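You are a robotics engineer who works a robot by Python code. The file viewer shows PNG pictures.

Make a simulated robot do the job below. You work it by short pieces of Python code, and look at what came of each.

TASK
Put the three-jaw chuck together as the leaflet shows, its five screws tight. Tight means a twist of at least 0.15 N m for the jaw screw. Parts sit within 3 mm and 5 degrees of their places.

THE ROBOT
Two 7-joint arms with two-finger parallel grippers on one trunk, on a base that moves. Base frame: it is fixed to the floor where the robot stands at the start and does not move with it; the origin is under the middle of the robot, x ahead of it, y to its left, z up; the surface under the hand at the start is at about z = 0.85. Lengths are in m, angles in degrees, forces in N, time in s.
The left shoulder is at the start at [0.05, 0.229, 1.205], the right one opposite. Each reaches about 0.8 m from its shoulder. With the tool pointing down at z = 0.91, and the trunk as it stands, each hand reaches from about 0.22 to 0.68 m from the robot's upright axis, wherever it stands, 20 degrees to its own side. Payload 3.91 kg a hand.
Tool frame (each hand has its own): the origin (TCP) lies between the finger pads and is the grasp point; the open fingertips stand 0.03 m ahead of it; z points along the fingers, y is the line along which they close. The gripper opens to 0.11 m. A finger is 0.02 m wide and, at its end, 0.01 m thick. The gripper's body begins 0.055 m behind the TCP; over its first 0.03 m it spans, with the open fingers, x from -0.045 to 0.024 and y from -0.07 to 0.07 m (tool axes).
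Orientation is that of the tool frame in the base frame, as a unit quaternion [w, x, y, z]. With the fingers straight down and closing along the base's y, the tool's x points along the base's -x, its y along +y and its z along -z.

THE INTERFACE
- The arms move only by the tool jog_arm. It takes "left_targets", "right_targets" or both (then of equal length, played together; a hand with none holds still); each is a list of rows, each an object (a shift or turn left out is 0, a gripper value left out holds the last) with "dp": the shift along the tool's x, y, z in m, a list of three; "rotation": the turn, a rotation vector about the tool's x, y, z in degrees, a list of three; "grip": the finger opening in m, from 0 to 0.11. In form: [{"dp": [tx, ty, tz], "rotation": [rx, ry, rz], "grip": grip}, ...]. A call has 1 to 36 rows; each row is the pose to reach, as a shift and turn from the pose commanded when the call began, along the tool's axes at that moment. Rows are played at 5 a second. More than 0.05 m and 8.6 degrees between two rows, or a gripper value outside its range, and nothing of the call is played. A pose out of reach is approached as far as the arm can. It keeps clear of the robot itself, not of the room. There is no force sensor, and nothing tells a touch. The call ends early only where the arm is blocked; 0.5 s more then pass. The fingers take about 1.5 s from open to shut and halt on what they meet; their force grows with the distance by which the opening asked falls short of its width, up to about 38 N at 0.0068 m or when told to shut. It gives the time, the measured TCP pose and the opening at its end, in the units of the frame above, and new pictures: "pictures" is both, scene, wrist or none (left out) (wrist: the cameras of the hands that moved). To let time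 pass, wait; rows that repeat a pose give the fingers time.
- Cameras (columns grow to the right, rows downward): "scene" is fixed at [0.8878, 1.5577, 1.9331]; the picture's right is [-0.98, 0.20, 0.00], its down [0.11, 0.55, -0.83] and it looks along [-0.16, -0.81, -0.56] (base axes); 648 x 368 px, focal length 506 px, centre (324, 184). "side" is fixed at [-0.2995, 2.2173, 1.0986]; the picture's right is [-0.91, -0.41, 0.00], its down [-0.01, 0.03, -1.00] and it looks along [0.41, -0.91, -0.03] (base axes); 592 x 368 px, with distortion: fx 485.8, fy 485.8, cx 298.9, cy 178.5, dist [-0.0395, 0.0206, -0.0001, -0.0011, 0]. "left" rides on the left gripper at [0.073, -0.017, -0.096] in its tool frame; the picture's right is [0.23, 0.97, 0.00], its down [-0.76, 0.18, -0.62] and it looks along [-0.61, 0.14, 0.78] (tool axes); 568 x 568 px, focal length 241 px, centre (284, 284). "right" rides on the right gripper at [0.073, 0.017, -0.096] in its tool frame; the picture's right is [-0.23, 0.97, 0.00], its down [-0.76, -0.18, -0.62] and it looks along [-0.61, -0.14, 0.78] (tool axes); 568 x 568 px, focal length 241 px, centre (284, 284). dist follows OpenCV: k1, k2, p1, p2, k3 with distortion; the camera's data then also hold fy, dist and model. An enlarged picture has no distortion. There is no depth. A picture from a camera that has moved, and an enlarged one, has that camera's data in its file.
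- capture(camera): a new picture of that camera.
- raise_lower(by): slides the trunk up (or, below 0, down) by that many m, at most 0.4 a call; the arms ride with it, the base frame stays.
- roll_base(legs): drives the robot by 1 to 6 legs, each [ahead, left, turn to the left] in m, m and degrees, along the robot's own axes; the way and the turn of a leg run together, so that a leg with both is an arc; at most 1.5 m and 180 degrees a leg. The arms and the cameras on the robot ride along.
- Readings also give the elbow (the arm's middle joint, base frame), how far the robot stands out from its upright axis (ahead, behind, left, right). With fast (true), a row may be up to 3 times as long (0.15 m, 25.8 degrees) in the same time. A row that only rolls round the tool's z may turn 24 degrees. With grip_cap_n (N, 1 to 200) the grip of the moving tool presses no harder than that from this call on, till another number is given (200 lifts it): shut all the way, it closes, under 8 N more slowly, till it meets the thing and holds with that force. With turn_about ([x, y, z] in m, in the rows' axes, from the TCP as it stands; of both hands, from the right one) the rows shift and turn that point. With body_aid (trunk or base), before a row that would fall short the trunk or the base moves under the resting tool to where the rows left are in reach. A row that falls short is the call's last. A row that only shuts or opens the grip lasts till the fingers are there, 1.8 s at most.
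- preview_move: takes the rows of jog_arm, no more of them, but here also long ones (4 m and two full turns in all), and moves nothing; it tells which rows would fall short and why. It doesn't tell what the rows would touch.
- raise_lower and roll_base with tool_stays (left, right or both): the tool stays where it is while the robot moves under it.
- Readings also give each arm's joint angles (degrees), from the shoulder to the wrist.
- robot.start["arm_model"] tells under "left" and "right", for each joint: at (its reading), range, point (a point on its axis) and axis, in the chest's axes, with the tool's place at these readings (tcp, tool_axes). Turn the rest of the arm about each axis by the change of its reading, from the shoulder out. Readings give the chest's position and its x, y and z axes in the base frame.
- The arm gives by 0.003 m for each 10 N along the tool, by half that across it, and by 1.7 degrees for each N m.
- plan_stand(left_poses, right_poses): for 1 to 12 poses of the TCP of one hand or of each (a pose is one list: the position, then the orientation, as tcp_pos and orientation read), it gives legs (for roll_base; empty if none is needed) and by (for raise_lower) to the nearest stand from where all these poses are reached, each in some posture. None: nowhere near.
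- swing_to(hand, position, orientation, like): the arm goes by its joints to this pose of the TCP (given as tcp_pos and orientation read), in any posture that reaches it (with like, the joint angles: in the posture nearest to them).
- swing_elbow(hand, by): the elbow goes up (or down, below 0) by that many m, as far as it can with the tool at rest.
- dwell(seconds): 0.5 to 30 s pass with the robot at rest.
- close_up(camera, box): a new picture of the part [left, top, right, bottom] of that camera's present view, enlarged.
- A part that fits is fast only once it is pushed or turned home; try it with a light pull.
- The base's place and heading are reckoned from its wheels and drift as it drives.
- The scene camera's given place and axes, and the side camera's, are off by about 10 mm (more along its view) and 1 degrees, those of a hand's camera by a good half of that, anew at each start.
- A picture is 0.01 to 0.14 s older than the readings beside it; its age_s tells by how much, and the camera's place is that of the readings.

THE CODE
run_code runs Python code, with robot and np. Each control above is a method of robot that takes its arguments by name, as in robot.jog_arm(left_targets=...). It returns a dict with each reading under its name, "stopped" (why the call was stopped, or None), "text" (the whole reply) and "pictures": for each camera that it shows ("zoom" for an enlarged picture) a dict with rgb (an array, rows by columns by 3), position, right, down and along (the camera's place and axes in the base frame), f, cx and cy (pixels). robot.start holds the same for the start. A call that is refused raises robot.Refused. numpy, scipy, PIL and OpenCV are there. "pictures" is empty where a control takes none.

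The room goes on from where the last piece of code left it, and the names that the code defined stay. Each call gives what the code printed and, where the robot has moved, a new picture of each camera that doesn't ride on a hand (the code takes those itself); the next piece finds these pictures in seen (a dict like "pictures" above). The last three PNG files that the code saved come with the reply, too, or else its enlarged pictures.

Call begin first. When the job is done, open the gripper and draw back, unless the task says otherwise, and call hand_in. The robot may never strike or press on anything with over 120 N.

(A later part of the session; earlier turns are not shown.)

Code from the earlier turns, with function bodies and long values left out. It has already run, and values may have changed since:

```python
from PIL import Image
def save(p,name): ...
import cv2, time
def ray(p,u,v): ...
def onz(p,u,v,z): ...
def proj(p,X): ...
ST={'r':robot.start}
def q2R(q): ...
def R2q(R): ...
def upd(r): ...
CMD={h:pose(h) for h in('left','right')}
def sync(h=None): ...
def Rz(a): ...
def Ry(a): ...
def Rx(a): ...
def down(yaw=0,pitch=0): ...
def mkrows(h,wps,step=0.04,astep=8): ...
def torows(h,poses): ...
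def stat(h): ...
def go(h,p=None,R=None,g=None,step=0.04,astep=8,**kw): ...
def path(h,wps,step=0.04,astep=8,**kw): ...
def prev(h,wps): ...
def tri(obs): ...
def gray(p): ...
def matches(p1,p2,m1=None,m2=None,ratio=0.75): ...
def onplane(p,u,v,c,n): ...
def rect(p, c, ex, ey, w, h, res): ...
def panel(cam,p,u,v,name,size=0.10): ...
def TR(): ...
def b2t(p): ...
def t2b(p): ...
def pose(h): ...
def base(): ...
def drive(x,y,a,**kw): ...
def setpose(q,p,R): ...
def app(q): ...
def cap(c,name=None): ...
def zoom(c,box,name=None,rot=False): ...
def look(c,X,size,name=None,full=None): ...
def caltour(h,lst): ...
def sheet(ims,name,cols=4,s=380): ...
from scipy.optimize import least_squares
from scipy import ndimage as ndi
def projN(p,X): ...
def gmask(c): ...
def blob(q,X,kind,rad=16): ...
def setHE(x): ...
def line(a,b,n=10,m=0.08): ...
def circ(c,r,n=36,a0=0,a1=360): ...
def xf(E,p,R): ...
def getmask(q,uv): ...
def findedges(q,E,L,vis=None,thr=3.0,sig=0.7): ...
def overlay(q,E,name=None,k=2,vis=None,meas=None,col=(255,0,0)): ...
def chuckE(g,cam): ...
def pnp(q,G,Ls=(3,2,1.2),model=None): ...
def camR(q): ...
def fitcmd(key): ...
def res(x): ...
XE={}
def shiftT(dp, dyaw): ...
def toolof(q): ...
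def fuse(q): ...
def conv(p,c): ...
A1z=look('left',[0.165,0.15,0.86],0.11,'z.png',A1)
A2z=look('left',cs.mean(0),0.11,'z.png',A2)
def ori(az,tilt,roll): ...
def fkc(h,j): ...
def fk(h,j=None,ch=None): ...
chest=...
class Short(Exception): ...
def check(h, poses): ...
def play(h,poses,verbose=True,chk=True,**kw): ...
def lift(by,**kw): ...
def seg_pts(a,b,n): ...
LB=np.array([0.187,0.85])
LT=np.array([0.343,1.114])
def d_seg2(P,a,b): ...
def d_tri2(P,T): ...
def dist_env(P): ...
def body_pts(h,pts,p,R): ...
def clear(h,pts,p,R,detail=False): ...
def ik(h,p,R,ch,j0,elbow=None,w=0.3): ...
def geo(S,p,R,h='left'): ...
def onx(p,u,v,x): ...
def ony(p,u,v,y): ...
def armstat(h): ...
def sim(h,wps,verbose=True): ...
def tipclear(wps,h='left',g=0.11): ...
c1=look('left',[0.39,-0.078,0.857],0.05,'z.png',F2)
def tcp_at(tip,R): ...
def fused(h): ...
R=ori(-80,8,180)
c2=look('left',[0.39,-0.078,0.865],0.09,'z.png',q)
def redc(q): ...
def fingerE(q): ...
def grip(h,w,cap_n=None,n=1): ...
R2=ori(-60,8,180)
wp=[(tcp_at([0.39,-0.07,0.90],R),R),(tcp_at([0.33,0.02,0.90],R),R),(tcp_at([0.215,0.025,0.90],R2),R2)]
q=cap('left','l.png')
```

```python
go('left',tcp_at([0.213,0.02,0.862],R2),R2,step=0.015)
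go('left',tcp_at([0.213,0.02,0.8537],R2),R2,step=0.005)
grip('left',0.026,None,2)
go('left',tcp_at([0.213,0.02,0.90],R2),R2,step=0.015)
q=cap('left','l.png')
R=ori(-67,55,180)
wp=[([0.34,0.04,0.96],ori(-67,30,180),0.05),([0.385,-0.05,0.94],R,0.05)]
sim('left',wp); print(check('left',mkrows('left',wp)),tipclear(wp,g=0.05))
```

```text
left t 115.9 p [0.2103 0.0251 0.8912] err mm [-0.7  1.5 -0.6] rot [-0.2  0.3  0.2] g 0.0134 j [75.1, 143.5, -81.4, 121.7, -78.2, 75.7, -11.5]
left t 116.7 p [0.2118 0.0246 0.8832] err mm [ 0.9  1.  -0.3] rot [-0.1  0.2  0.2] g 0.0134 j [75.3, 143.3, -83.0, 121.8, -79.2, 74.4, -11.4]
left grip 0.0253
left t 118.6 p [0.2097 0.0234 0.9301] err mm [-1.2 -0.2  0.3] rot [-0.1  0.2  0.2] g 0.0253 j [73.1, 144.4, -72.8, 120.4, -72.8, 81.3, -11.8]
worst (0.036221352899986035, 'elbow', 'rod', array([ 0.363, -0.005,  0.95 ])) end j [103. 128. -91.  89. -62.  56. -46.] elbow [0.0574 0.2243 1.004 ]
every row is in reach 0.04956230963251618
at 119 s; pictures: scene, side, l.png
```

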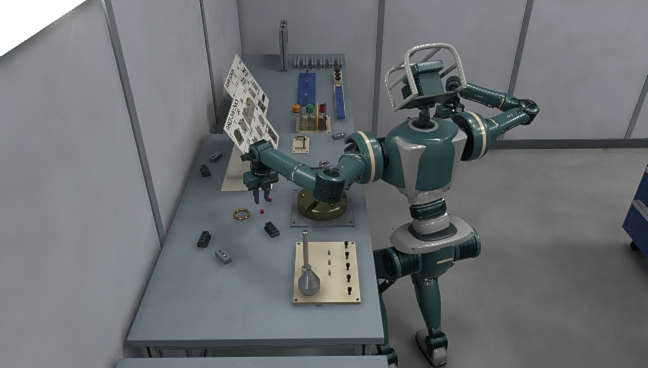

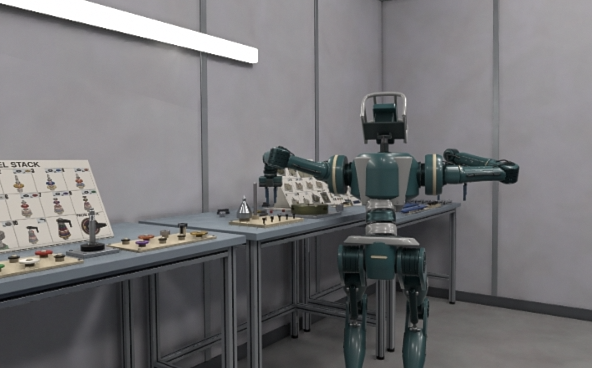

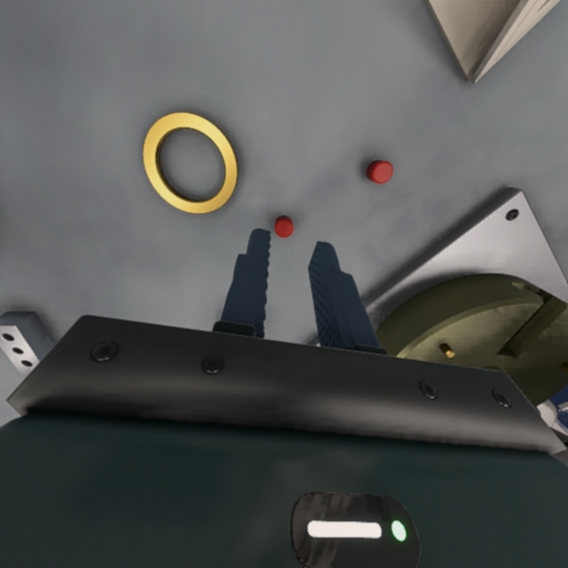

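```python
_de=dist_env
def dist_env(P):
    D=_de(P); T=[LB,np.array([0.372,0.853]),LB+(LT-LB)*0.8]
    D['rib']=np.hypot(d_tri2(P[:,[0,2]],T),np.minimum(abs(P[:,1]+0.202),abs(P[:,1]+0.435)))-0.004
    return D
for w in wp: path('left',[w]); armstat('left')
F3=cap('left','l.png'); F3z=look('left',[0.455,-0.29,0.86],0.16,'z.png',F3)
```

```text
left t 119.8 p [0.3405 0.042  0.9604] err mm [0.5 2.  0.4] rot [-0.1  0.3 -0.1] g 0.0505 j [84.5, 133.7, -75.1, 89.2, -66.6, 78.1, -40.8]
shoulder [-0.1248 -0.0241  1.0433] elbow [0.031  0.2436 1.0676] wrist [0.3033 0.1303 1.1258] [(0.043, 'elbow', 'rod'), (0.049, 'upper', 'rod'), (0.058, 'fore', 'rod'), (0.08, 'upper', 'chuck')] chest z 1.0433539840976924
left t 121.2 p [ 0.3863 -0.0503  0.9397] err mm [ 1.3 -0.3 -0.3] rot [-0.1 -0.2  0.1] g 0.0505 j [104.7, 128.4, -91.1, 88.8, -63.4, 57.2, -45.0]
shoulder [-0.1244 -0.0246  1.045 ] elbow [0.0576 0.2231 0.9997] wrist [0.3242 0.0934 1.0495] [(0.047, 'elbow', 'rod'), (0.053, 'upper', 'rod'), (0.056, 'upper', 'chuck'), (0.062, 'fore', 'rod')] chest z 1.0449539840976925
at 121 s; pictures: scene, side, l.png, z.png
```

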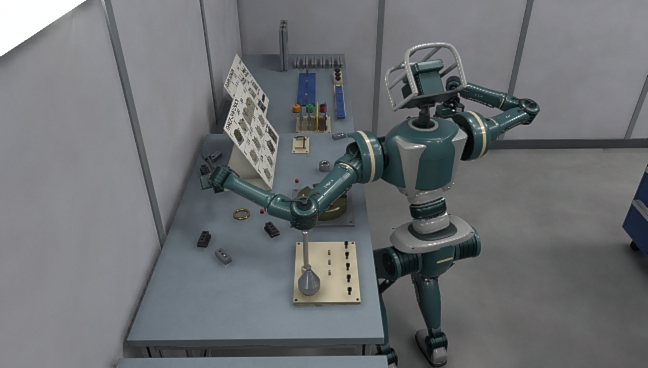

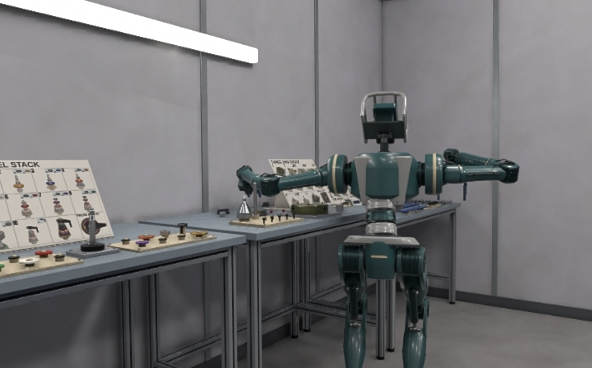

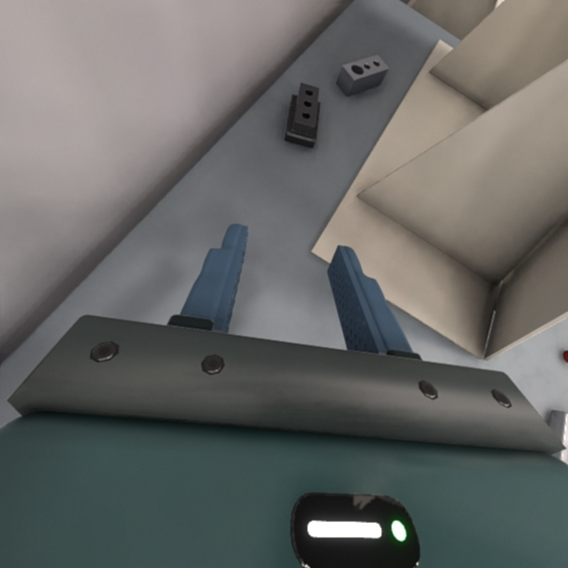

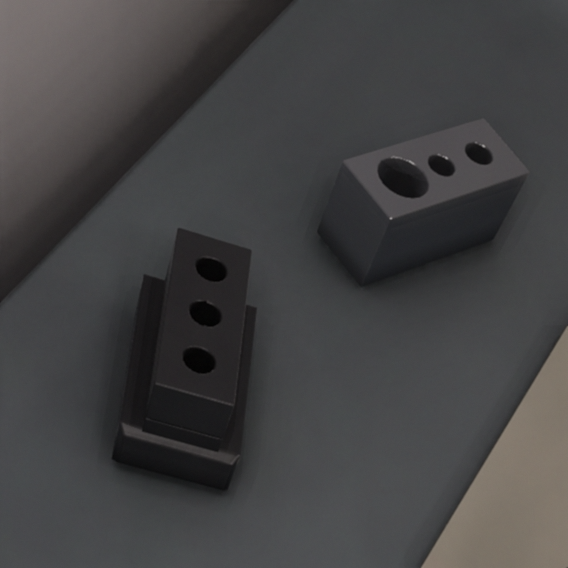

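```python
def rectpose(q,uvs,z):
    cs=np.array([onz(q,u,v,z) for u,v in uvs]); e1=cs[1]-cs[0]+cs[2]-cs[3]; e2=cs[3]-cs[0]+cs[2]-cs[1]
    d=e1 if np.linalg.norm(e1)>np.linalg.norm(e2) else e2
    print(cs.mean(0),np.degrees(np.arctan2(d[1],d[0])),np.linalg.norm(e1)/2,np.linalg.norm(e2)/2); return cs
rectpose(F3z,[(179,228),(251,251),(235,404),(156,383)],0.873)
for zz in(0.868,0.871,0.874): print(rectpose(F3z,[(343,163),(485,119),(529,173),(390,218)],zz))
print([onz(F3z,u,v,0.8495) for u,v in[(318,232),(362,284),(494,238)]])
print('rib2',onz(F3,430,70,0.853),'back edge',onz(F3z,0,300,0.85),onz(F3z,295,0,0.85))
for az,tilt,back in[(-67,50,0.012),(-67,45,0.012),(-62,50,0.012),(-72,50,0.012)]:
    R=ori(az,tilt,180); dv=np.array([np.cos(np.radians(-67)),np.sin(np.radians(-67)),0])
    tip=np.array([0.463,-0.243,0.866])-dv*0.0; p=tcp_at(tip,R)
    wp=[(p-dv*0.07+[0,0,0.03],R),(p,R)]
    print(az,tilt); sim('left',wp); j,e=ik('left',p,R,chest(),np.array(ST['r']['left_joint angles'])); print(clear('left',*fk('left',j),True))
```

```text
[ 0.462  -0.2466  0.873 ] 113.14976853840975 0.01996293435466321 0.05402388767958359
[ 0.4384 -0.3567  0.868 ] -115.41834435458418 0.05917589701854169 0.022866275441254618
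[[ 0.4613 -0.3346  0.868 ]
 [ 0.436  -0.3888  0.868 ]
 [ 0.4154 -0.378   0.868 ]
 [ 0.4409 -0.3253  0.868 ]]
[ 0.4376 -0.3509  0.871 ] -115.41834435458418 0.05819132065831447 0.02248582334200126
[[ 0.4602 -0.3291  0.871 ]
 [ 0.4353 -0.3825  0.871 ]
 [ 0.415  -0.3719  0.871 ]
 [ 0.44   -0.3201  0.871 ]]
[ 0.4368 -0.3451  0.874 ] -115.41834435458418 0.057206744298087295 0.02210537124274799
[[ 0.459  -0.3237  0.874 ]
 [ 0.4345 -0.3761  0.874 ]
 [ 0.4145 -0.3657  0.874 ]
 [ 0.4392 -0.3148  0.874 ]]
[array([ 0.4611, -0.3341,  0.8495]), array([ 0.4407, -0.325 ,  0.8495]), array([ 0.4154, -0.3773,  0.8495])]
rib2 [ 0.37   -0.4557  0.853 ] back edge [ 0.5173 -0.2401  0.85  ] [ 0.5161 -0.4251  0.85  ]
-67 50
worst (0.011471114359884885, 'body', 'rib', array([ 0.454, -0.222,  0.885])) end j [ 101.   97. -106.   69.  -60.   41.  -40.] elbow [0.1615 0.0966 1.036 ]
[(0.011471131365580907, 'body', 'rib'), (0.018082113211989166, 'body', 'wall'), (0.03420853588867568, 'body', 'table'), (0.038292488079343615, 'fore', 'panel')]
-67 45
worst (0.0102625143373848, 'body', 'rib', array([ 0.455, -0.223,  0.887])) end j [  97.   95. -100.   66.  -65.   47.  -35.] elbow [0.1662 0.0854 1.0408]
[(0.010262532704373177, 'body', 'rib'), (0.015506864999779385, 'body', 'wall'), (0.028293364502444032, 'fore', 'panel'), (0.03562582169172548, 'cam', 'wall')]
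-62 50
worst (0.00208453619128577, 'body', 'rib', array([ 0.452, -0.223,  0.885])) end j [  98.   98. -103.   73.  -68.   38.  -28.] elbow [0.1588 0.1029 1.037 ]
[(0.0020846036139204743, 'body', 'rib'), (0.02493969703271038, 'body', 'wall'), (0.029877926671300112, 'fore', 'panel'), (0.03420849201151711, 'body', 'table')]
-72 50
worst (0.011513009259001677, 'body', 'wall', array([ 0.456, -0.221,  0.885])) end j [ 103.   95. -109.   64.  -52.   46.  -50.] elbow [0.1651 0.0879 1.0367]
[(0.011513096029134312, 'body', 'wall'), (0.02099348360586315, 'body', 'rib'), (0.03420859280775402, 'body', 'table'), (0.035946808127373296, 'cam', 'wall')]
at 121 s; pictures: none, as the robot has not moved
```

```python
R=ori(-68,50,180); dv=np.array([np.cos(np.radians(-67)),np.sin(np.radians(-67)),0])
tip=np.array([0.462,-0.2466,0.868])+dv*0.003; pg=tcp_at(tip,R)
wp=[([0.425,-0.11,0.925],R,0.042),(pg-dv*0.03+[0.003,0,0.028],R,0.042)]
sim('left',wp); print(check('left',mkrows('left',wp+[(pg,R)])))
for w in wp: path('left',[w],step=0.02); armstat('left')
q=cap('left','l.png'); z1=look('left',[0.462,-0.2466,0.87],0.1,'z.png',q); zoom('scene',[170,110,290,210],'z2.png')
```

```text
worst (0.024318498412096913, 'body', 'rib', array([ 0.446, -0.2  ,  0.915])) end j [ 102.  101. -100.   72.  -65.   48.  -38.] elbow [0.1521 0.1166 1.0334]
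every row is in reach
left t 122.5 p [ 0.4265 -0.1095  0.9248] err mm [ 1.5  0.5 -0.2] rot [-0.1 -0.   0. ] g 0.0421 j [101.3, 114.5, -93.9, 78.6, -64.3, 55.1, -42.8]
shoulder [-0.1245 -0.0245  1.045 ] elbow [0.1118 0.1759 1.022 ] wrist [0.3705 0.0248 1.0479] [(0.046, 'body', 'wall'), (0.056, 'body', 'panel'), (0.065, 'upper', 'chuck'), (0.069, 'cam', 'wall')] chest z 1.0449539840976925
left t 123.9 p [ 0.4464 -0.1999  0.9159] err mm [0.6 0.5 0.6] rot [-0.  -0.1  0.1] g 0.0421 j [98.0, 100.8, -97.0, 71.5, -63.3, 47.3, -38.3]
shoulder [-0.1245 -0.0246  1.045 ] elbow [0.1525 0.1159 1.0371] wrist [ 0.3923 -0.0653  1.0384] [(0.024, 'body', 'wall'), (0.026, 'body', 'rib'), (0.041, 'wrist', 'panel'), (0.043, 'fore', 'panel')] chest z 1.0449539840976925
at 124 s; pictures: scene, side, l.png, z.png, z2.png
```

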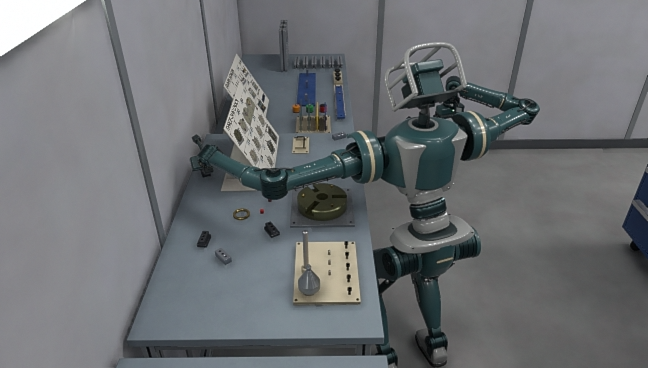

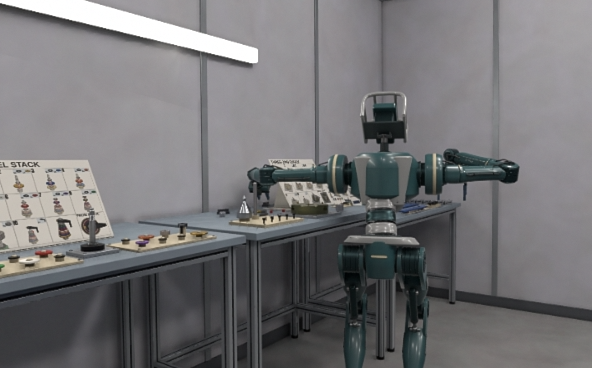

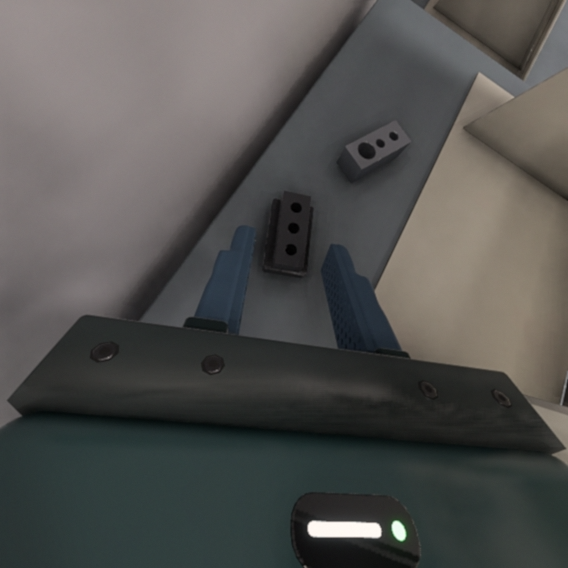

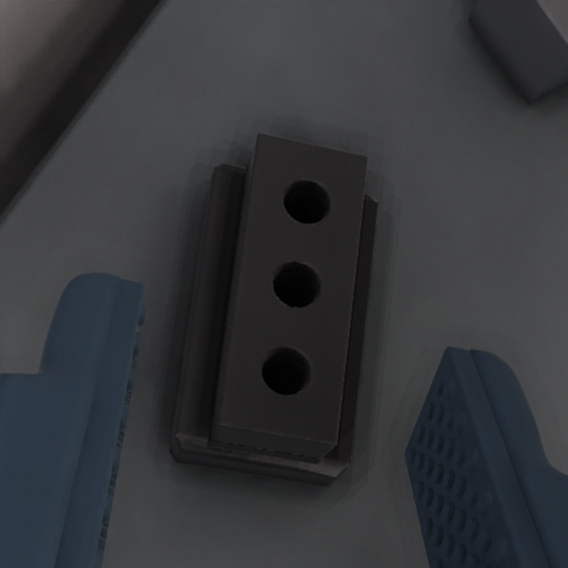

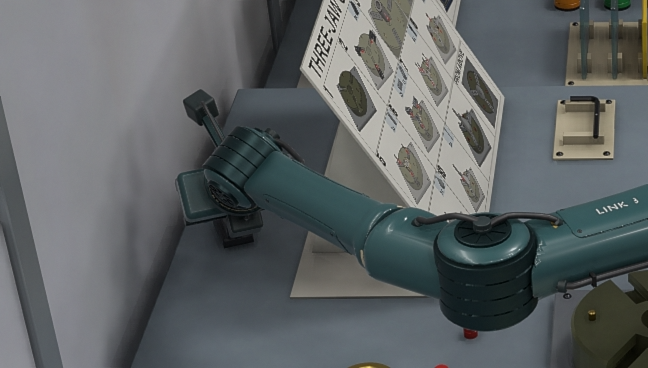

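```python
cs=rectpose(z1,[(259,134),(367,157),(336,443),(215,425)],0.873); c=cs.mean(0)
tip=np.array([c[0],c[1],0.868])+dv*0.003; pg=tcp_at(tip,R)
go('left',pg,R,step=0.01); armstat('left')
grip('left',0,200,2)
go('left',pg+[0,0,0.012],R,step=0.006)
q=cap('left','l.png')
```

```text
[ 0.4606 -0.2461  0.873 ] 112.58409576419108 0.020399608350990497 0.05439782093255702
left t 125.2 p [ 0.4539 -0.227   0.8877] err mm [0.7 0.5 0.4] rot [-0.   0.1 -0.1] g 0.0421 j [96.0, 95.8, -101.9, 67.3, -57.4, 41.6, -41.7]
shoulder [-0.1244 -0.0245  1.045 ] elbow [0.1637 0.0917 1.0396] wrist [ 0.4002 -0.0914  1.0104] [(0.009, 'body', 'rib'), (0.016, 'body', 'wall'), (0.036, 'fore', 'panel'), (0.037, 'body', 'table')] chest z 1.0449539840976925
left grip 0.0321
left t 126.7 p [ 0.454  -0.227   0.8996] err mm [0.8 0.5 0.3] rot [ 0.1 -0.1  0.2] g 0.0205 j [96.3, 96.1, -99.7, 67.8, -60.0, 43.6, -39.6]
at 127 s; pictures: scene, side, l.png
```

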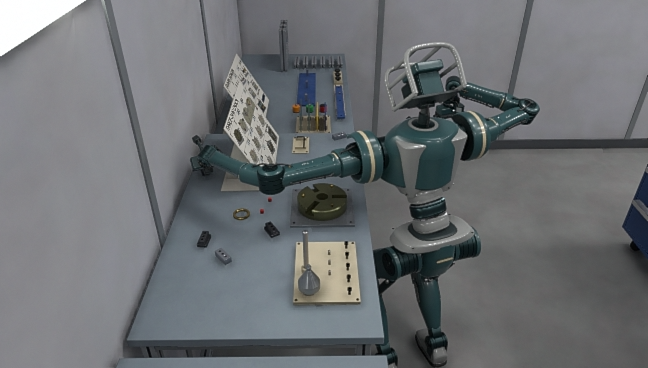

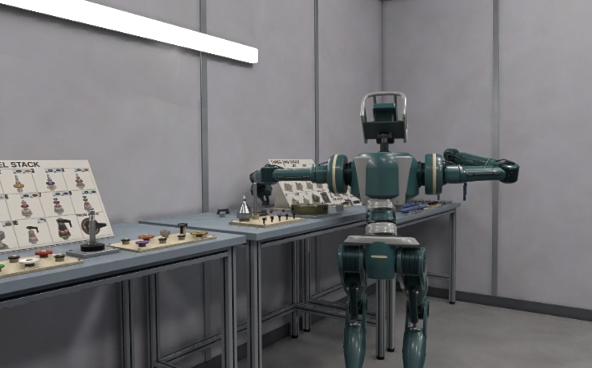

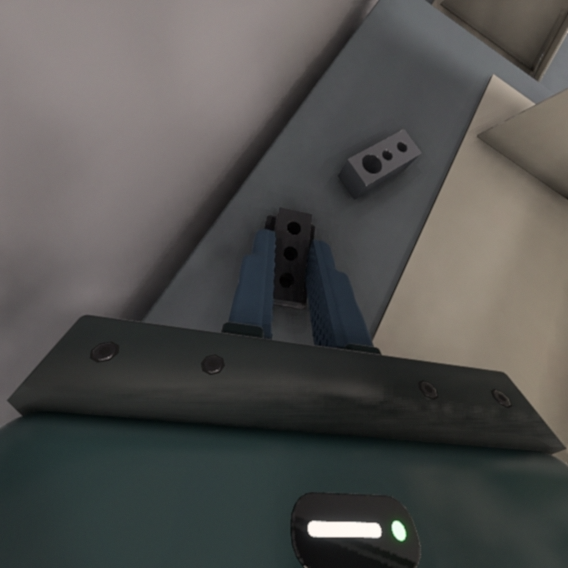

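```python
z1=look('left',[0.462,-0.2466,0.875],0.1,'z.png',q)
def holes(q,pts,zg,r=0.0042):
    out=[]
    im=cv2.GaussianBlur(q['rgb'].astype(np.float32).mean(2),(0,0),1.0)
    for u,v in pts:
        X=onz(q,u,v,zg); rp=q['f']*r/((X-q['position'])@q['along'])
        yy,xx=np.mgrid[:im.shape[0],:im.shape[1]]; d=np.hypot(xx+.5-u,yy+.5-v)
        bg=np.median(im[(d>rp*1.25)&(d<rp*1.5)]); fg=np.median(im[d<rp*.6])
        m=ndi.binary_fill_holes((im<(bg*.65+fg*.35))&(d<rp*1.4)); out.append((xx[m].mean()+.5,yy[m].mean()+.5))
    return out
zoom('scene',[180,140,240,190],'z2.png')
```

```text
at 127 s; pictures: z.png, z2.png
```

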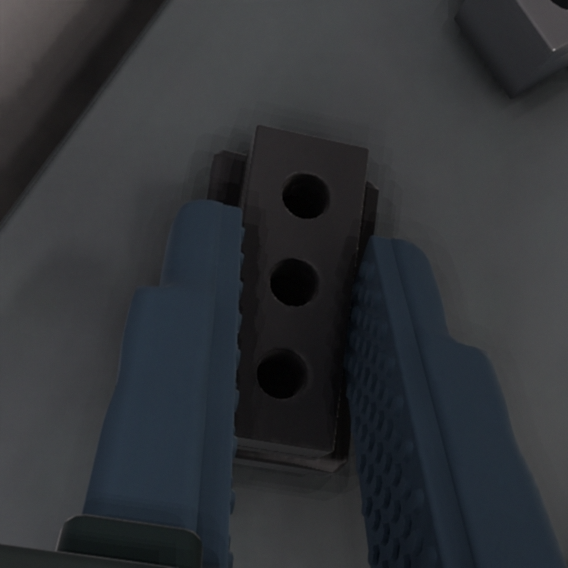

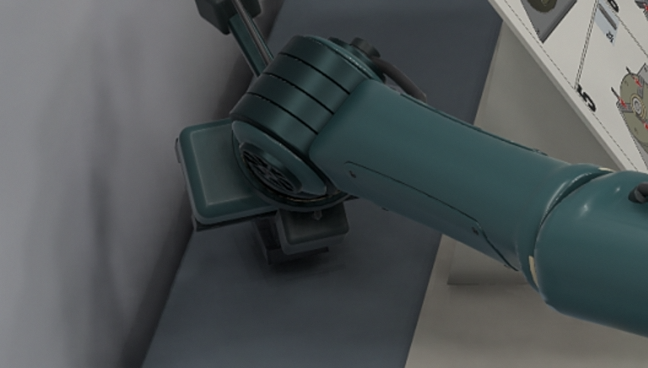

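```python
hs=holes(z1,[(306,195),(294,282),(282,373)],0.875); 
for zz in(0.873,0.877,0.881): P=[onz(z1,u,v,zz) for u,v in hs]; print(zz,np.linalg.norm(P[0]-P[2]),P[1])
hs=holes(A2z,[(216,225),(288,280),(356,333)],0.873); P=[onz(A2z,u,v,0.873) for u,v in hs]; print(np.linalg.norm(P[0]-P[2]))
hs=holes(A1z,[(109,352),(188,328),(270,304)],0.873); P=[onz(A1z,u,v,0.873) for u,v in hs]; print(np.linalg.norm(P[0]-P[2]))
```

```text
0.873 0.03394615030019707 [ 0.461  -0.2487  0.873 ]
0.877 0.032961944923991494 [ 0.461  -0.2471  0.877 ]
0.881 0.03197773954778593 [ 0.4611 -0.2455  0.881 ]
0.031934513163957096
0.03197673372913338
at 127 s; pictures: none, as the robot has not moved
```

```python
R2=ori(-80,50,180)
wp=[([0.448,-0.20,0.915],R),([0.427,-0.11,0.915],R),([0.42,0.02,0.915],R2)]
sim('left',wp); path('left',wp,step=0.02); armstat('left')
q=cap('left','l.png')
```

```text
worst (0.02053774100281725, 'body', 'wall', array([ 0.451, -0.214,  0.907])) end j [103. 119. -92.  58. -53.  79. -74.] elbow [0.0963 0.192  1.0146]
left t 129.9 p [0.4209 0.0216 0.9149] err mm [ 0.9  1.6 -0.1] rot [-0.   0.2  0.1] g 0.0205 j [103.5, 118.7, -90.8, 57.8, -53.8, 79.7, -73.2]
shoulder [-0.1242 -0.0245  1.0418] elbow [0.0972 0.1912 1.0108] wrist [0.3955 0.1656 1.0373] [(0.04, 'body', 'wall'), (0.057, 'upper', 'chuck'), (0.064, 'body', 'table'), (0.066, 'cam', 'wall')] chest z 1.0418539840976926
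at 130 s; pictures: scene, side, l.png
```

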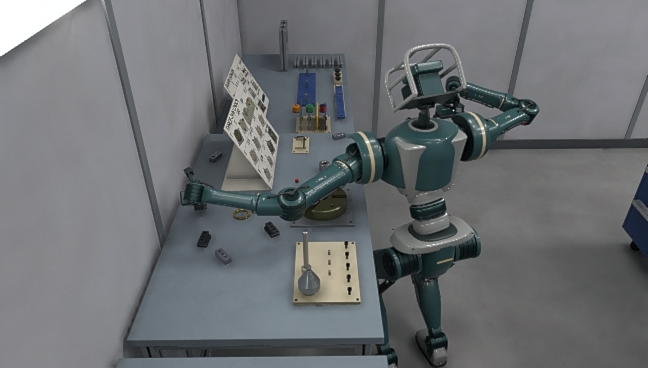

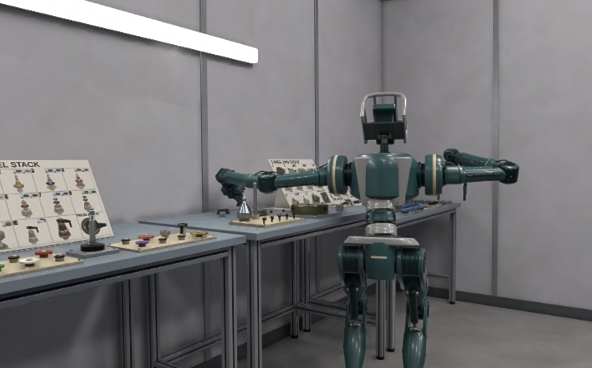

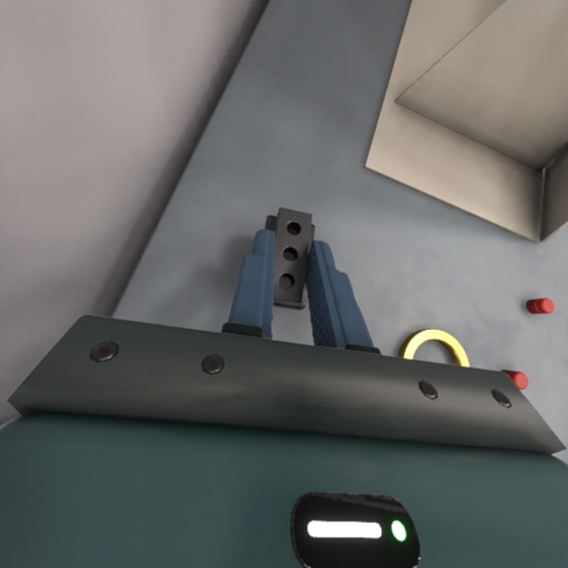

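```python
zrel=pg[2]+0.004
go('left',[0.385,0.02,0.905],R2,step=0.02); go('left',[0.385,0.02,zrel+0.0005],R2,step=0.005)
grip('left',0.04,None,2)
Rv=down(100,0)
wp=[([0.385,0.025,0.93],R2),([0.385,0.005,0.93],Rv)]
sim('left',wp); path('left',wp); armstat('left')
q=cap('left','l.png'); z1=look('left',[0.389,0.0,0.87],0.1,'z.png',q)
```

```text
left t 130.8 p [0.3855 0.0205 0.9049] err mm [ 0.5  0.5 -0.1] rot [-0.2  0.2  0.1] g 0.0205 j [104.8, 126.6, -92.2, 71.0, -55.4, 76.1, -69.0]
left t 131.7 p [0.3846 0.0213 0.8916] err mm [-0.4  1.3 -0.2] rot [0.  0.2 0. ] g 0.0205 j [105.8, 127.0, -94.6, 71.1, -55.1, 74.9, -70.3]
left grip 0.0404
worst (0.05328764002234775, 'elbow', 'rod', array([0.385, 0.022, 0.911])) end j [ 72. 110. -66.  72. -86.  98. -46.] elbow [0.1272 0.1531 1.0756]
left t 134.8 p [0.3856 0.0057 0.9301] err mm [0.6 0.7 0.1] rot [0.1 0.1 0.2] g 0.0404 j [67.9, 110.5, -64.5, 71.9, -84.3, 96.9, -46.2]
shoulder [-0.1248 -0.0233  1.0409] elbow [0.1264 0.1544 1.0833] wrist [0.3854 0.0065 1.1207] [(0.066, 'body', 'wall'), (0.074, 'wrist', 'panel'), (0.079, 'upper', 'chuck'), (0.081, 'fore', 'panel')] chest z 1.0408539840976925
at 135 s; pictures: scene, side, l.png, z.png
```

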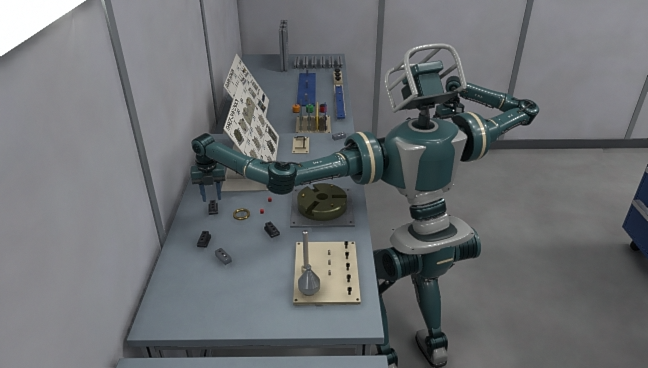

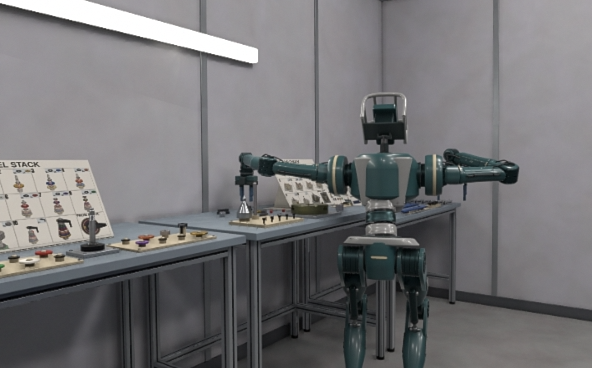

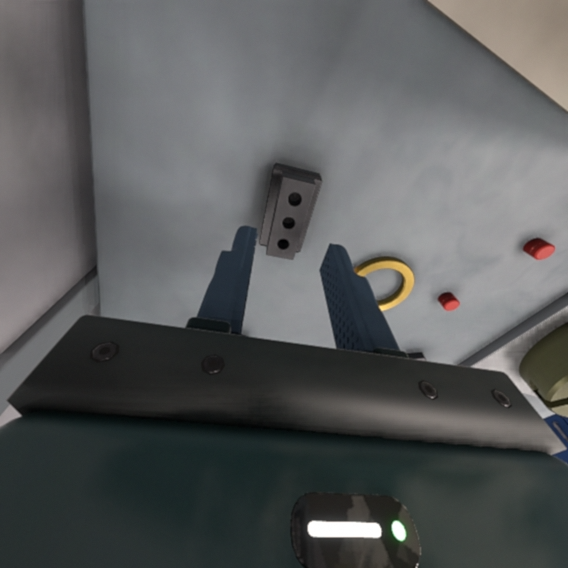

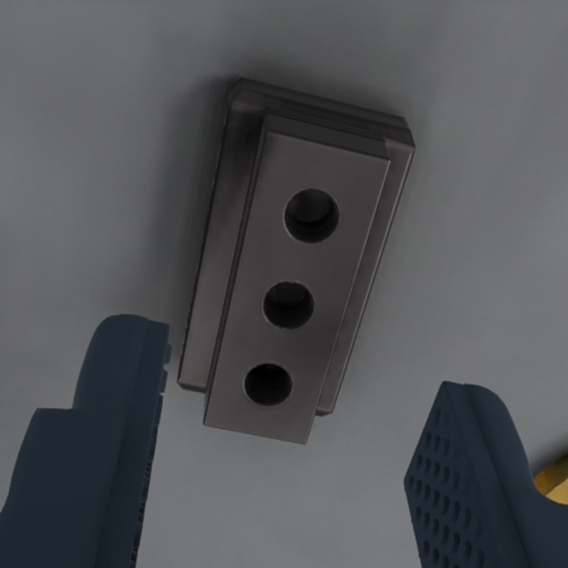

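```python
def rectE(L,W,z,n=12):
    a,b=L/2,W/2
    return np.vstack([line([-a,b,z],[a,b,z],n),line([-a,-b,z],[a,-b,z],n),line([a,-b,z],[a,b,z],6,.15),line([-a,-b,z],[-a,b,z],6,.15)])
def slideE(L=0.054,W=0.020,r=0.0041): return np.vstack([rectE(L,W,0)]+[circ([x,0,0],r,14) for x in(-.016,0,.016)])
def fingervis(q,P,pad=0.0008):
    # False where a finger or the gripper's body hides the point from this hand's own camera
    if q['cam'] not in XE: return np.ones(len(P),bool)
    p,R=toolof(q); c=XE[q['cam']][0]; X=(P-p)@R; vis=np.ones(len(P),bool); g=q['g']/2
    for lo,hi in([(-.01,g-.0003,-.06),(.01,g+.010,.03)],[(-.01,-g-.010,-.06),(.01,-g+.0003,.03)],[(-.011,g,-.06),(.011,g+.0135,.008)],[(-.011,-g-.0135,-.06),(.011,-g,.008)],[(-.045,-.062,-.12),(.0225,.062,-.054)]):
        lo=np.array(lo)-pad;hi=np.array(hi)+pad; d=X-c; t1=(lo-c)/d;t2=(hi-c)/d
        tn=np.minimum(t1,t2).max(1); tf=np.maximum(t1,t2).min(1); vis&=~((tn<tf)&(tn<1)&(tf>0))
    return vis
def fit(views,model,x0,Ls=(10,5,2.5),free=None,prior=None,name=None,thr=2.0,sig=1.0):
    # model(x,q)->(edges,visible); prior: sigmas about x0
    x=np.array(x0,float); free=np.arange(len(x)) if free is None else np.array(free)
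    for L in Ls:
        M=[]
        for q in views:
            E,V=model(x,q); M.append(findedges(q,E,L,V&fingervis(q,E[:,:3]),thr,sig))
        def f(y):
            xx=x.copy(); xx[free]=y
            r=[((projN(q,model(xx,q)[0][:,:3])-m)*n).sum(1)[ok] for q,(m,n,ok) in zip(views,M)]
            if prior is not None: r.append(((xx-x0)/prior)[free]*0.3)
            return np.concatenate(r)
        s=least_squares(f,x[free],loss='cauchy',f_scale=max(L/5,0.5),x_scale='jac'); x[free]=s.x
    if name:
        ims=[]
        for q in views:
            E,V=model(x,q); ims.append(overlay(q,E,k=2 if len(views)==1 else 1.3,vis=V&fingervis(q,E[:,:3]),col=(0,255,0)))
        Image.fromarray(np.hstack(ims)).save(name)
    return x,float(np.median(abs(s.fun))),len(s.fun)
def flat(E):
    def m(x,q): return xf(E,x[:3],Rz(x[3])),np.ones(len(E),bool)
    return m
def m_dim(x,q):
    E=slideE(*x[4:7]); return xf(E,x[:3],Rz(x[3])),np.ones(len(E),bool)
c=onz(z1,289,304,0.873); d=onz(z1,268,384,0.873)-onz(z1,311,215,0.873)
x,e,n=fit([z1],m_dim,[*c,np.degrees(np.arctan2(d[1],d[0])),0.054,0.02,0.0041]); print(x,e,n)
for q_,c_ in((A1z,[0.1716,0.1324,0.873]),(A2z,[0.170,0.1315,0.873])): print(fit([q_],m_dim,[*c_,121,0.054,0.02,0.0041]))
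Rv=down(x[3],0); pg=tcp_at([x[0],x[1],0.8625],Rv)
go('left',pg+[0,0,0.02],Rv); go('left',pg,Rv,step=0.01); grip('left',0,None,2)
```

```text
[  0.3875   0.0016   0.8731 100.1275   0.0546   0.02     0.0044] 0.1131201566471869 78
(array([  0.171 ,   0.1323,   0.8733, 121.2641,   0.0544,   0.0204,
         0.0043]), 0.23809063936371505, 78)
(array([  0.1701,   0.1317,   0.8724, 121.1877,   0.0547,   0.0201,
         0.0044]), 0.23765298955893943, 78)
left t 135.4 p [0.3878 0.0019 0.9118] err mm [ 0.3  0.3 -0.7] rot [ 0.1 -0.1 -0. ] g 0.0404 j [67.8, 110.2, -67.8, 72.3, -83.3, 93.6, -45.9]
left t 136.2 p [0.3869 0.0009 0.8945] err mm [-0.6 -0.7  2. ] rot [ 0. -0. -0.] g 0.0404 j [67.7, 110.5, -71.4, 73.2, -82.0, 89.9, -45.8]
left grip 0.0204
at 137 s; pictures: scene, side
```

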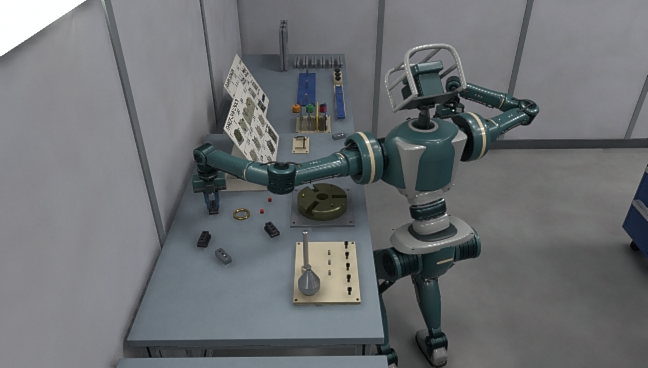

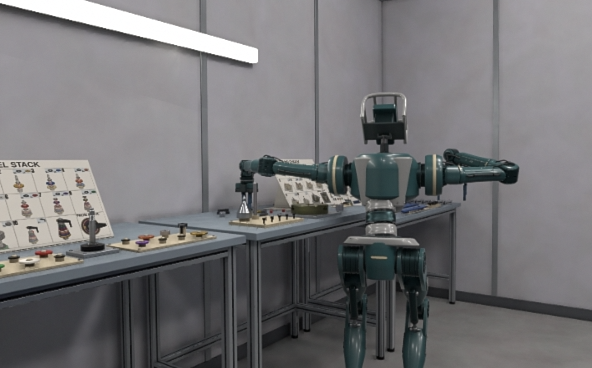

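```python
def carry(h,xy,R,up=0.04,z=None,open_to=0.04,dosim=True):
    p0=CMD[h][0].copy(); z=p0[2] if z is None else z
    wp=[(p0+[0,0,up],None),([xy[0],xy[1],max(z,p0[2])+up],R),([xy[0],xy[1],z+0.008],R)]
    if dosim: 
        w=sim(h,wp); assert w[0]>0.008,w
    path(h,wp,step=0.025); go(h,[xy[0],xy[1],z+0.0003],R,step=0.004); grip(h,open_to,None,2); go(h,[xy[0],xy[1],z+up],R,step=0.02)
carry('left',(0.26,0.11),down(90)); armstat('left')
wp=[([0.385,0.17,0.94],down(90),0.045)]; sim('left',wp); path('left',wp); armstat('left')
q=cap('left','l.png'); z1=look('left',[0.39,0.176,0.87],0.1,None,q)
x,e,n=fit([z1],flat(slideE(0.0545,0.0201,0.00435)),[0.389,0.175,0.873,90],Ls=(25,12,5,2.5),name='o.png'); print(x,e,n)
```

```text
worst (0.054482370331855316, 'elbow', 'rod', array([0.26 , 0.11 , 0.901])) end j [ 79. 141. -81. 103. -81.  90. -57.] elbow [-0.0017  0.258   1.0875]
left t 139.8 p [0.258  0.1113 0.8977] err mm [-2.   1.3 -2.8] rot [0.1 0.1 0.3] g 0.0204 j [78.7, 141.2, -81.4, 103.4, -81.1, 89.5, -56.8]
left t 140.4 p [0.2595 0.1096 0.8916] err mm [-0.5 -0.4 -1.2] rot [ 0.1 -0.1  0.3] g 0.0204 j [78.9, 141.0, -82.5, 103.5, -81.5, 88.5, -56.7]
left grip 0.0405
left t 142.2 p [0.2601 0.1101 0.9321] err mm [ 0.1  0.1 -0.4] rot [ 0.1 -0.1  0.3] g 0.0405 j [77.6, 141.0, -75.8, 102.3, -79.2, 94.1, -56.7]
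shoulder [-0.1243 -0.0236  1.0434] elbow [-0.0023  0.2569  1.0973] wrist [0.2591 0.1106 1.1222] [(0.062, 'elbow', 'rod'), (0.068, 'upper', 'rod'), (0.077, 'fore', 'rod'), (0.081, 'upper', 'chuck')] chest z 1.0433539840976924
worst (0.060810329114252874, 'elbow', 'rod', array([0.285, 0.122, 0.934])) end j [ 72. 121. -73.  59. -83.  96. -81.] elbow [0.0877 0.1976 1.0944]
left t 143.5 p [0.3853 0.1698 0.9408] err mm [ 0.3 -0.2  0.8] rot [-0.4  0.3  0.3] g 0.0454 j [70.8, 121.5, -72.5, 58.1, -81.8, 96.2, -81.0]
shoulder [-0.1244 -0.0235  1.0429] elbow [0.0875 0.1973 1.0965] wrist [0.385  0.1721 1.1307] [(0.069, 'body', 'wall'), (0.081, 'upper', 'chuck'), (0.09, 'wrist', 'wall'), (0.097, 'cam', 'wall')] chest z 1.0428539840976925
[ 0.3886  0.1757  0.8728 84.1114] 0.408424748856983 78
at 143 s; pictures: scene, side, l.png, o.png
```

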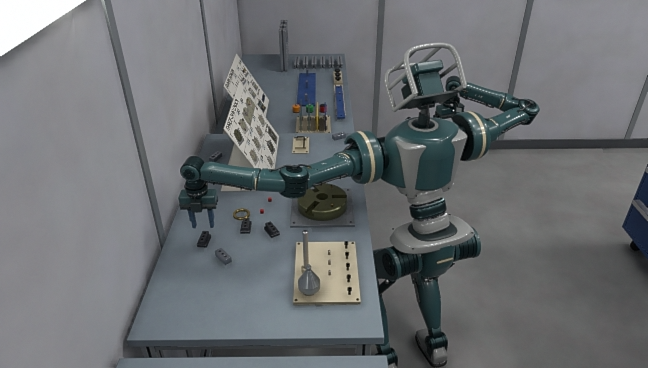

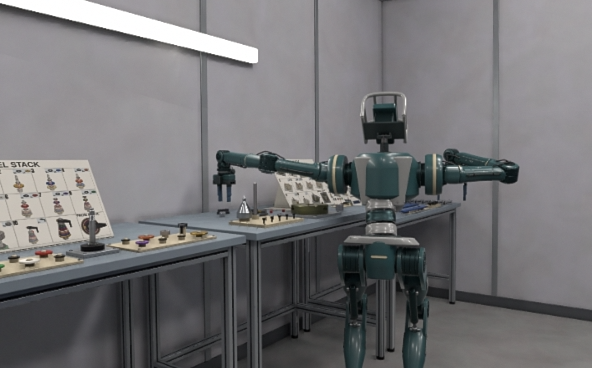

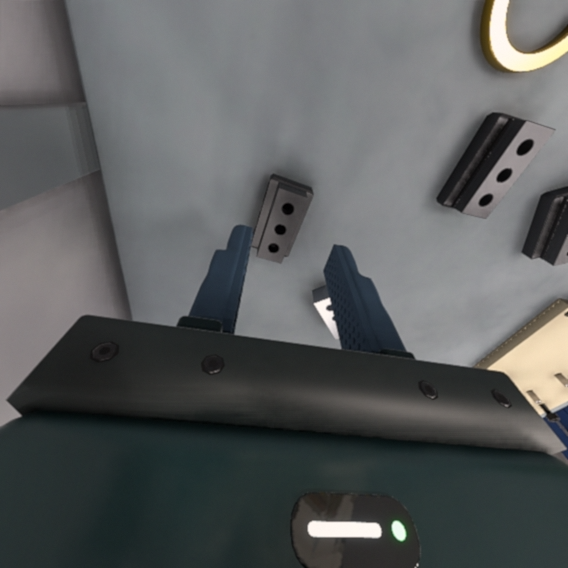

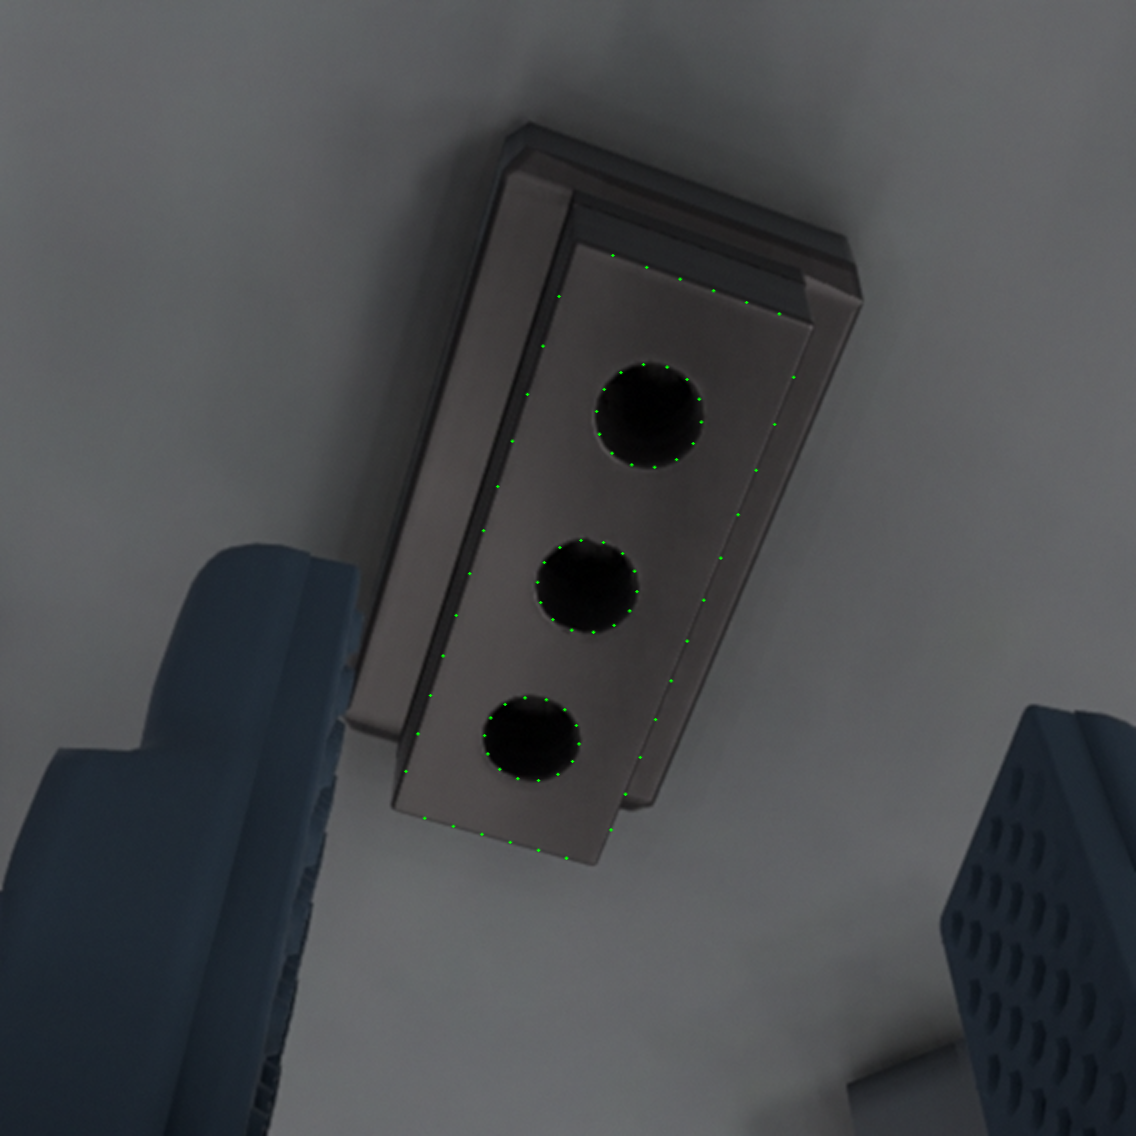

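```python
Rv=down(x[3],0); pg=tcp_at([x[0],x[1],0.8625],Rv)
go('left',pg+[0,0,0.02],Rv); go('left',pg,Rv,step=0.01); w=grip('left',0,None,2); assert 0.019<w<0.022
carry('left',(0.255,0.195),down(90)); armstat('left')
def body_pts(h,pts,p,R):
    sg=-1 if h=='left' else 1; w=pts[5]
    L=[(seg_pts(pts[1],pts[3],8),0.052,'upper'),(seg_pts(pts[3],w,20),0.042,'fore'),(pts[3:4],0.06,'elbow'),(w[None],0.05,'wrist'),(seg_pts(w,p-0.11*R[:,2],6),0.042,'flange')]
    bx=np.array([[x,y,z] for x in(-0.018,0.018) for y in(-0.056,0,0.056) for z in(-0.06,-0.085,-0.11)]+[[-0.04,y,z] for y in(-0.025,0.025) for z in(-0.06,-0.085,-0.11)]); L.append((bx@R.T+p,0.006,'body'))
    L.append((np.array([[0.08,sg*0.018,-0.105]])@R.T+p,0.025,'cam'))
    return L
JC=np.array([0.4385,-0.357,0.8675]); jd=np.array([np.cos(np.radians(-115.4)),np.sin(np.radians(-115.4)),0])
S_=fk('left')[0][1]
for az in(-80,-85,-90,-95):
    for tilt in(52,58,64):
        for back in(0.012,):
            R=ori(az,tilt,180); tip=JC-jd*back; tip[2]=0.8525+0.01*np.sin(np.radians(tilt)); p=tcp_at(tip,R)
            for ys in(-0.024,0.03):
                g=geo(np.array([-0.1245,ys,1.04]),p,R)
                if g: print(az,tilt,ys,round(g[0],3),g[1],g[2],[(round(a,3),b,c_) for a,b,c_ in g[3]])
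```

```text
left t 144.1 p [0.3871 0.1776 0.9125] err mm [-1.5  1.9 -0. ] rot [-0.2  0.2 -0.1] g 0.0454 j [74.9, 121.1, -78.2, 57.8, -82.7, 93.3, -88.1]
left t 144.8 p [0.3879 0.1774 0.8919] err mm [-0.8  1.7 -0.6] rot [-0.2  0.2 -0.1] g 0.0454 j [76.6, 120.8, -82.2, 58.0, -82.1, 90.7, -87.9]
left grip 0.0204
worst (0.034331762702437034, 'elbow', 'rod', array([0.255, 0.195, 0.917])) end j [ 105.  144.  -78.   95. -101.  111.  -72.] elbow [-0.0182  0.2617  0.9841]
left t 148.3 p [0.2539 0.1956 0.8992] err mm [-1.1  0.6 -1.3] rot [-0.   0.3  0.1] g 0.0206 j [90.7, 146.6, -81.7, 95.4, -89.6, 98.9, -70.9]
left t 148.9 p [0.2537 0.1952 0.8924] err mm [-1.3  0.2 -0.4] rot [-0.1  0.2  0.1] g 0.0206 j [91.0, 146.7, -82.7, 95.4, -89.9, 98.1, -71.0]
left grip 0.0403
left t 150.6 p [0.2545 0.1957 0.934 ] err mm [-0.5  0.7  1.5] rot [-0.2  0.1  0.1] g 0.0403 j [87.2, 145.7, -75.8, 93.6, -86.6, 102.6, -71.1]
shoulder [-0.1241 -0.0247  1.0403] elbow [-0.028   0.2702  1.0571] wrist [0.2557 0.1955 1.1228] [(0.047, 'elbow', 'rod'), (0.051, 'fore', 'rod'), (0.053, 'upper', 'rod'), (0.078, 'upper', 'chuck')] chest z 1.0402539840976925
-80 52 -0.024 -0.006 -20 0.561 [(-0.006, 'fore', 'panel'), (0.025, 'fore', 'rib')]
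-80 52 0.03 -0.005 -20 0.578 [(-0.005, 'fore', 'panel'), (0.025, 'body', 'table')]
-80 58 -0.024 0.006 -20 0.557 [(0.006, 'fore', 'panel'), (0.016, 'body', 'table')]
-80 58 0.03 0.009 -20 0.573 [(0.009, 'fore', 'panel'), (0.016, 'body', 'table')]
-80 64 -0.024 0.006 -20 0.555 [(0.006, 'body', 'table'), (0.012, 'upper', 'chuck')]
-80 64 0.03 0.006 -20 0.57 [(0.006, 'body', 'table'), (0.014, 'body', 'rib')]
-85 52 -0.024 -0.007 -20 0.575 [(-0.007, 'fore', 'panel'), (0.025, 'body', 'wall')]
-85 52 0.03 -0.008 -20 0.591 [(-0.008, 'fore', 'panel'), (0.025, 'body', 'wall')]
-85 58 -0.024 0.006 -20 0.572 [(0.006, 'fore', 'panel'), (0.016, 'body', 'table')]
-85 58 0.03 0.007 -20 0.587 [(0.007, 'fore', 'panel'), (0.016, 'body', 'table')]
-85 64 -0.024 0.006 -20 0.571 [(0.006, 'body', 'table'), (0.015, 'body', 'rib')]
-85 64 0.03 0.006 -20 0.585 [(0.006, 'body', 'table'), (0.015, 'body', 'rib')]
-90 52 -0.024 -0.013 -20 0.589 [(-0.013, 'fore', 'panel'), (0.019, 'body', 'wall')]
-90 58 -0.024 -0.0 -20 0.587 [(-0.0, 'fore', 'panel'), (0.016, 'body', 'table')]
-90 58 0.03 -0.004 -20 0.602 [(-0.004, 'fore', 'panel'), (0.016, 'body', 'table')]
-90 64 -0.024 0.006 -20 0.587 [(0.006, 'body', 'table'), (0.01, 'fore', 'panel')]
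-90 64 0.03 0.006 -20 0.601 [(0.006, 'body', 'table'), (0.008, 'fore', 'panel')]
at 151 s; pictures: scene, side
```

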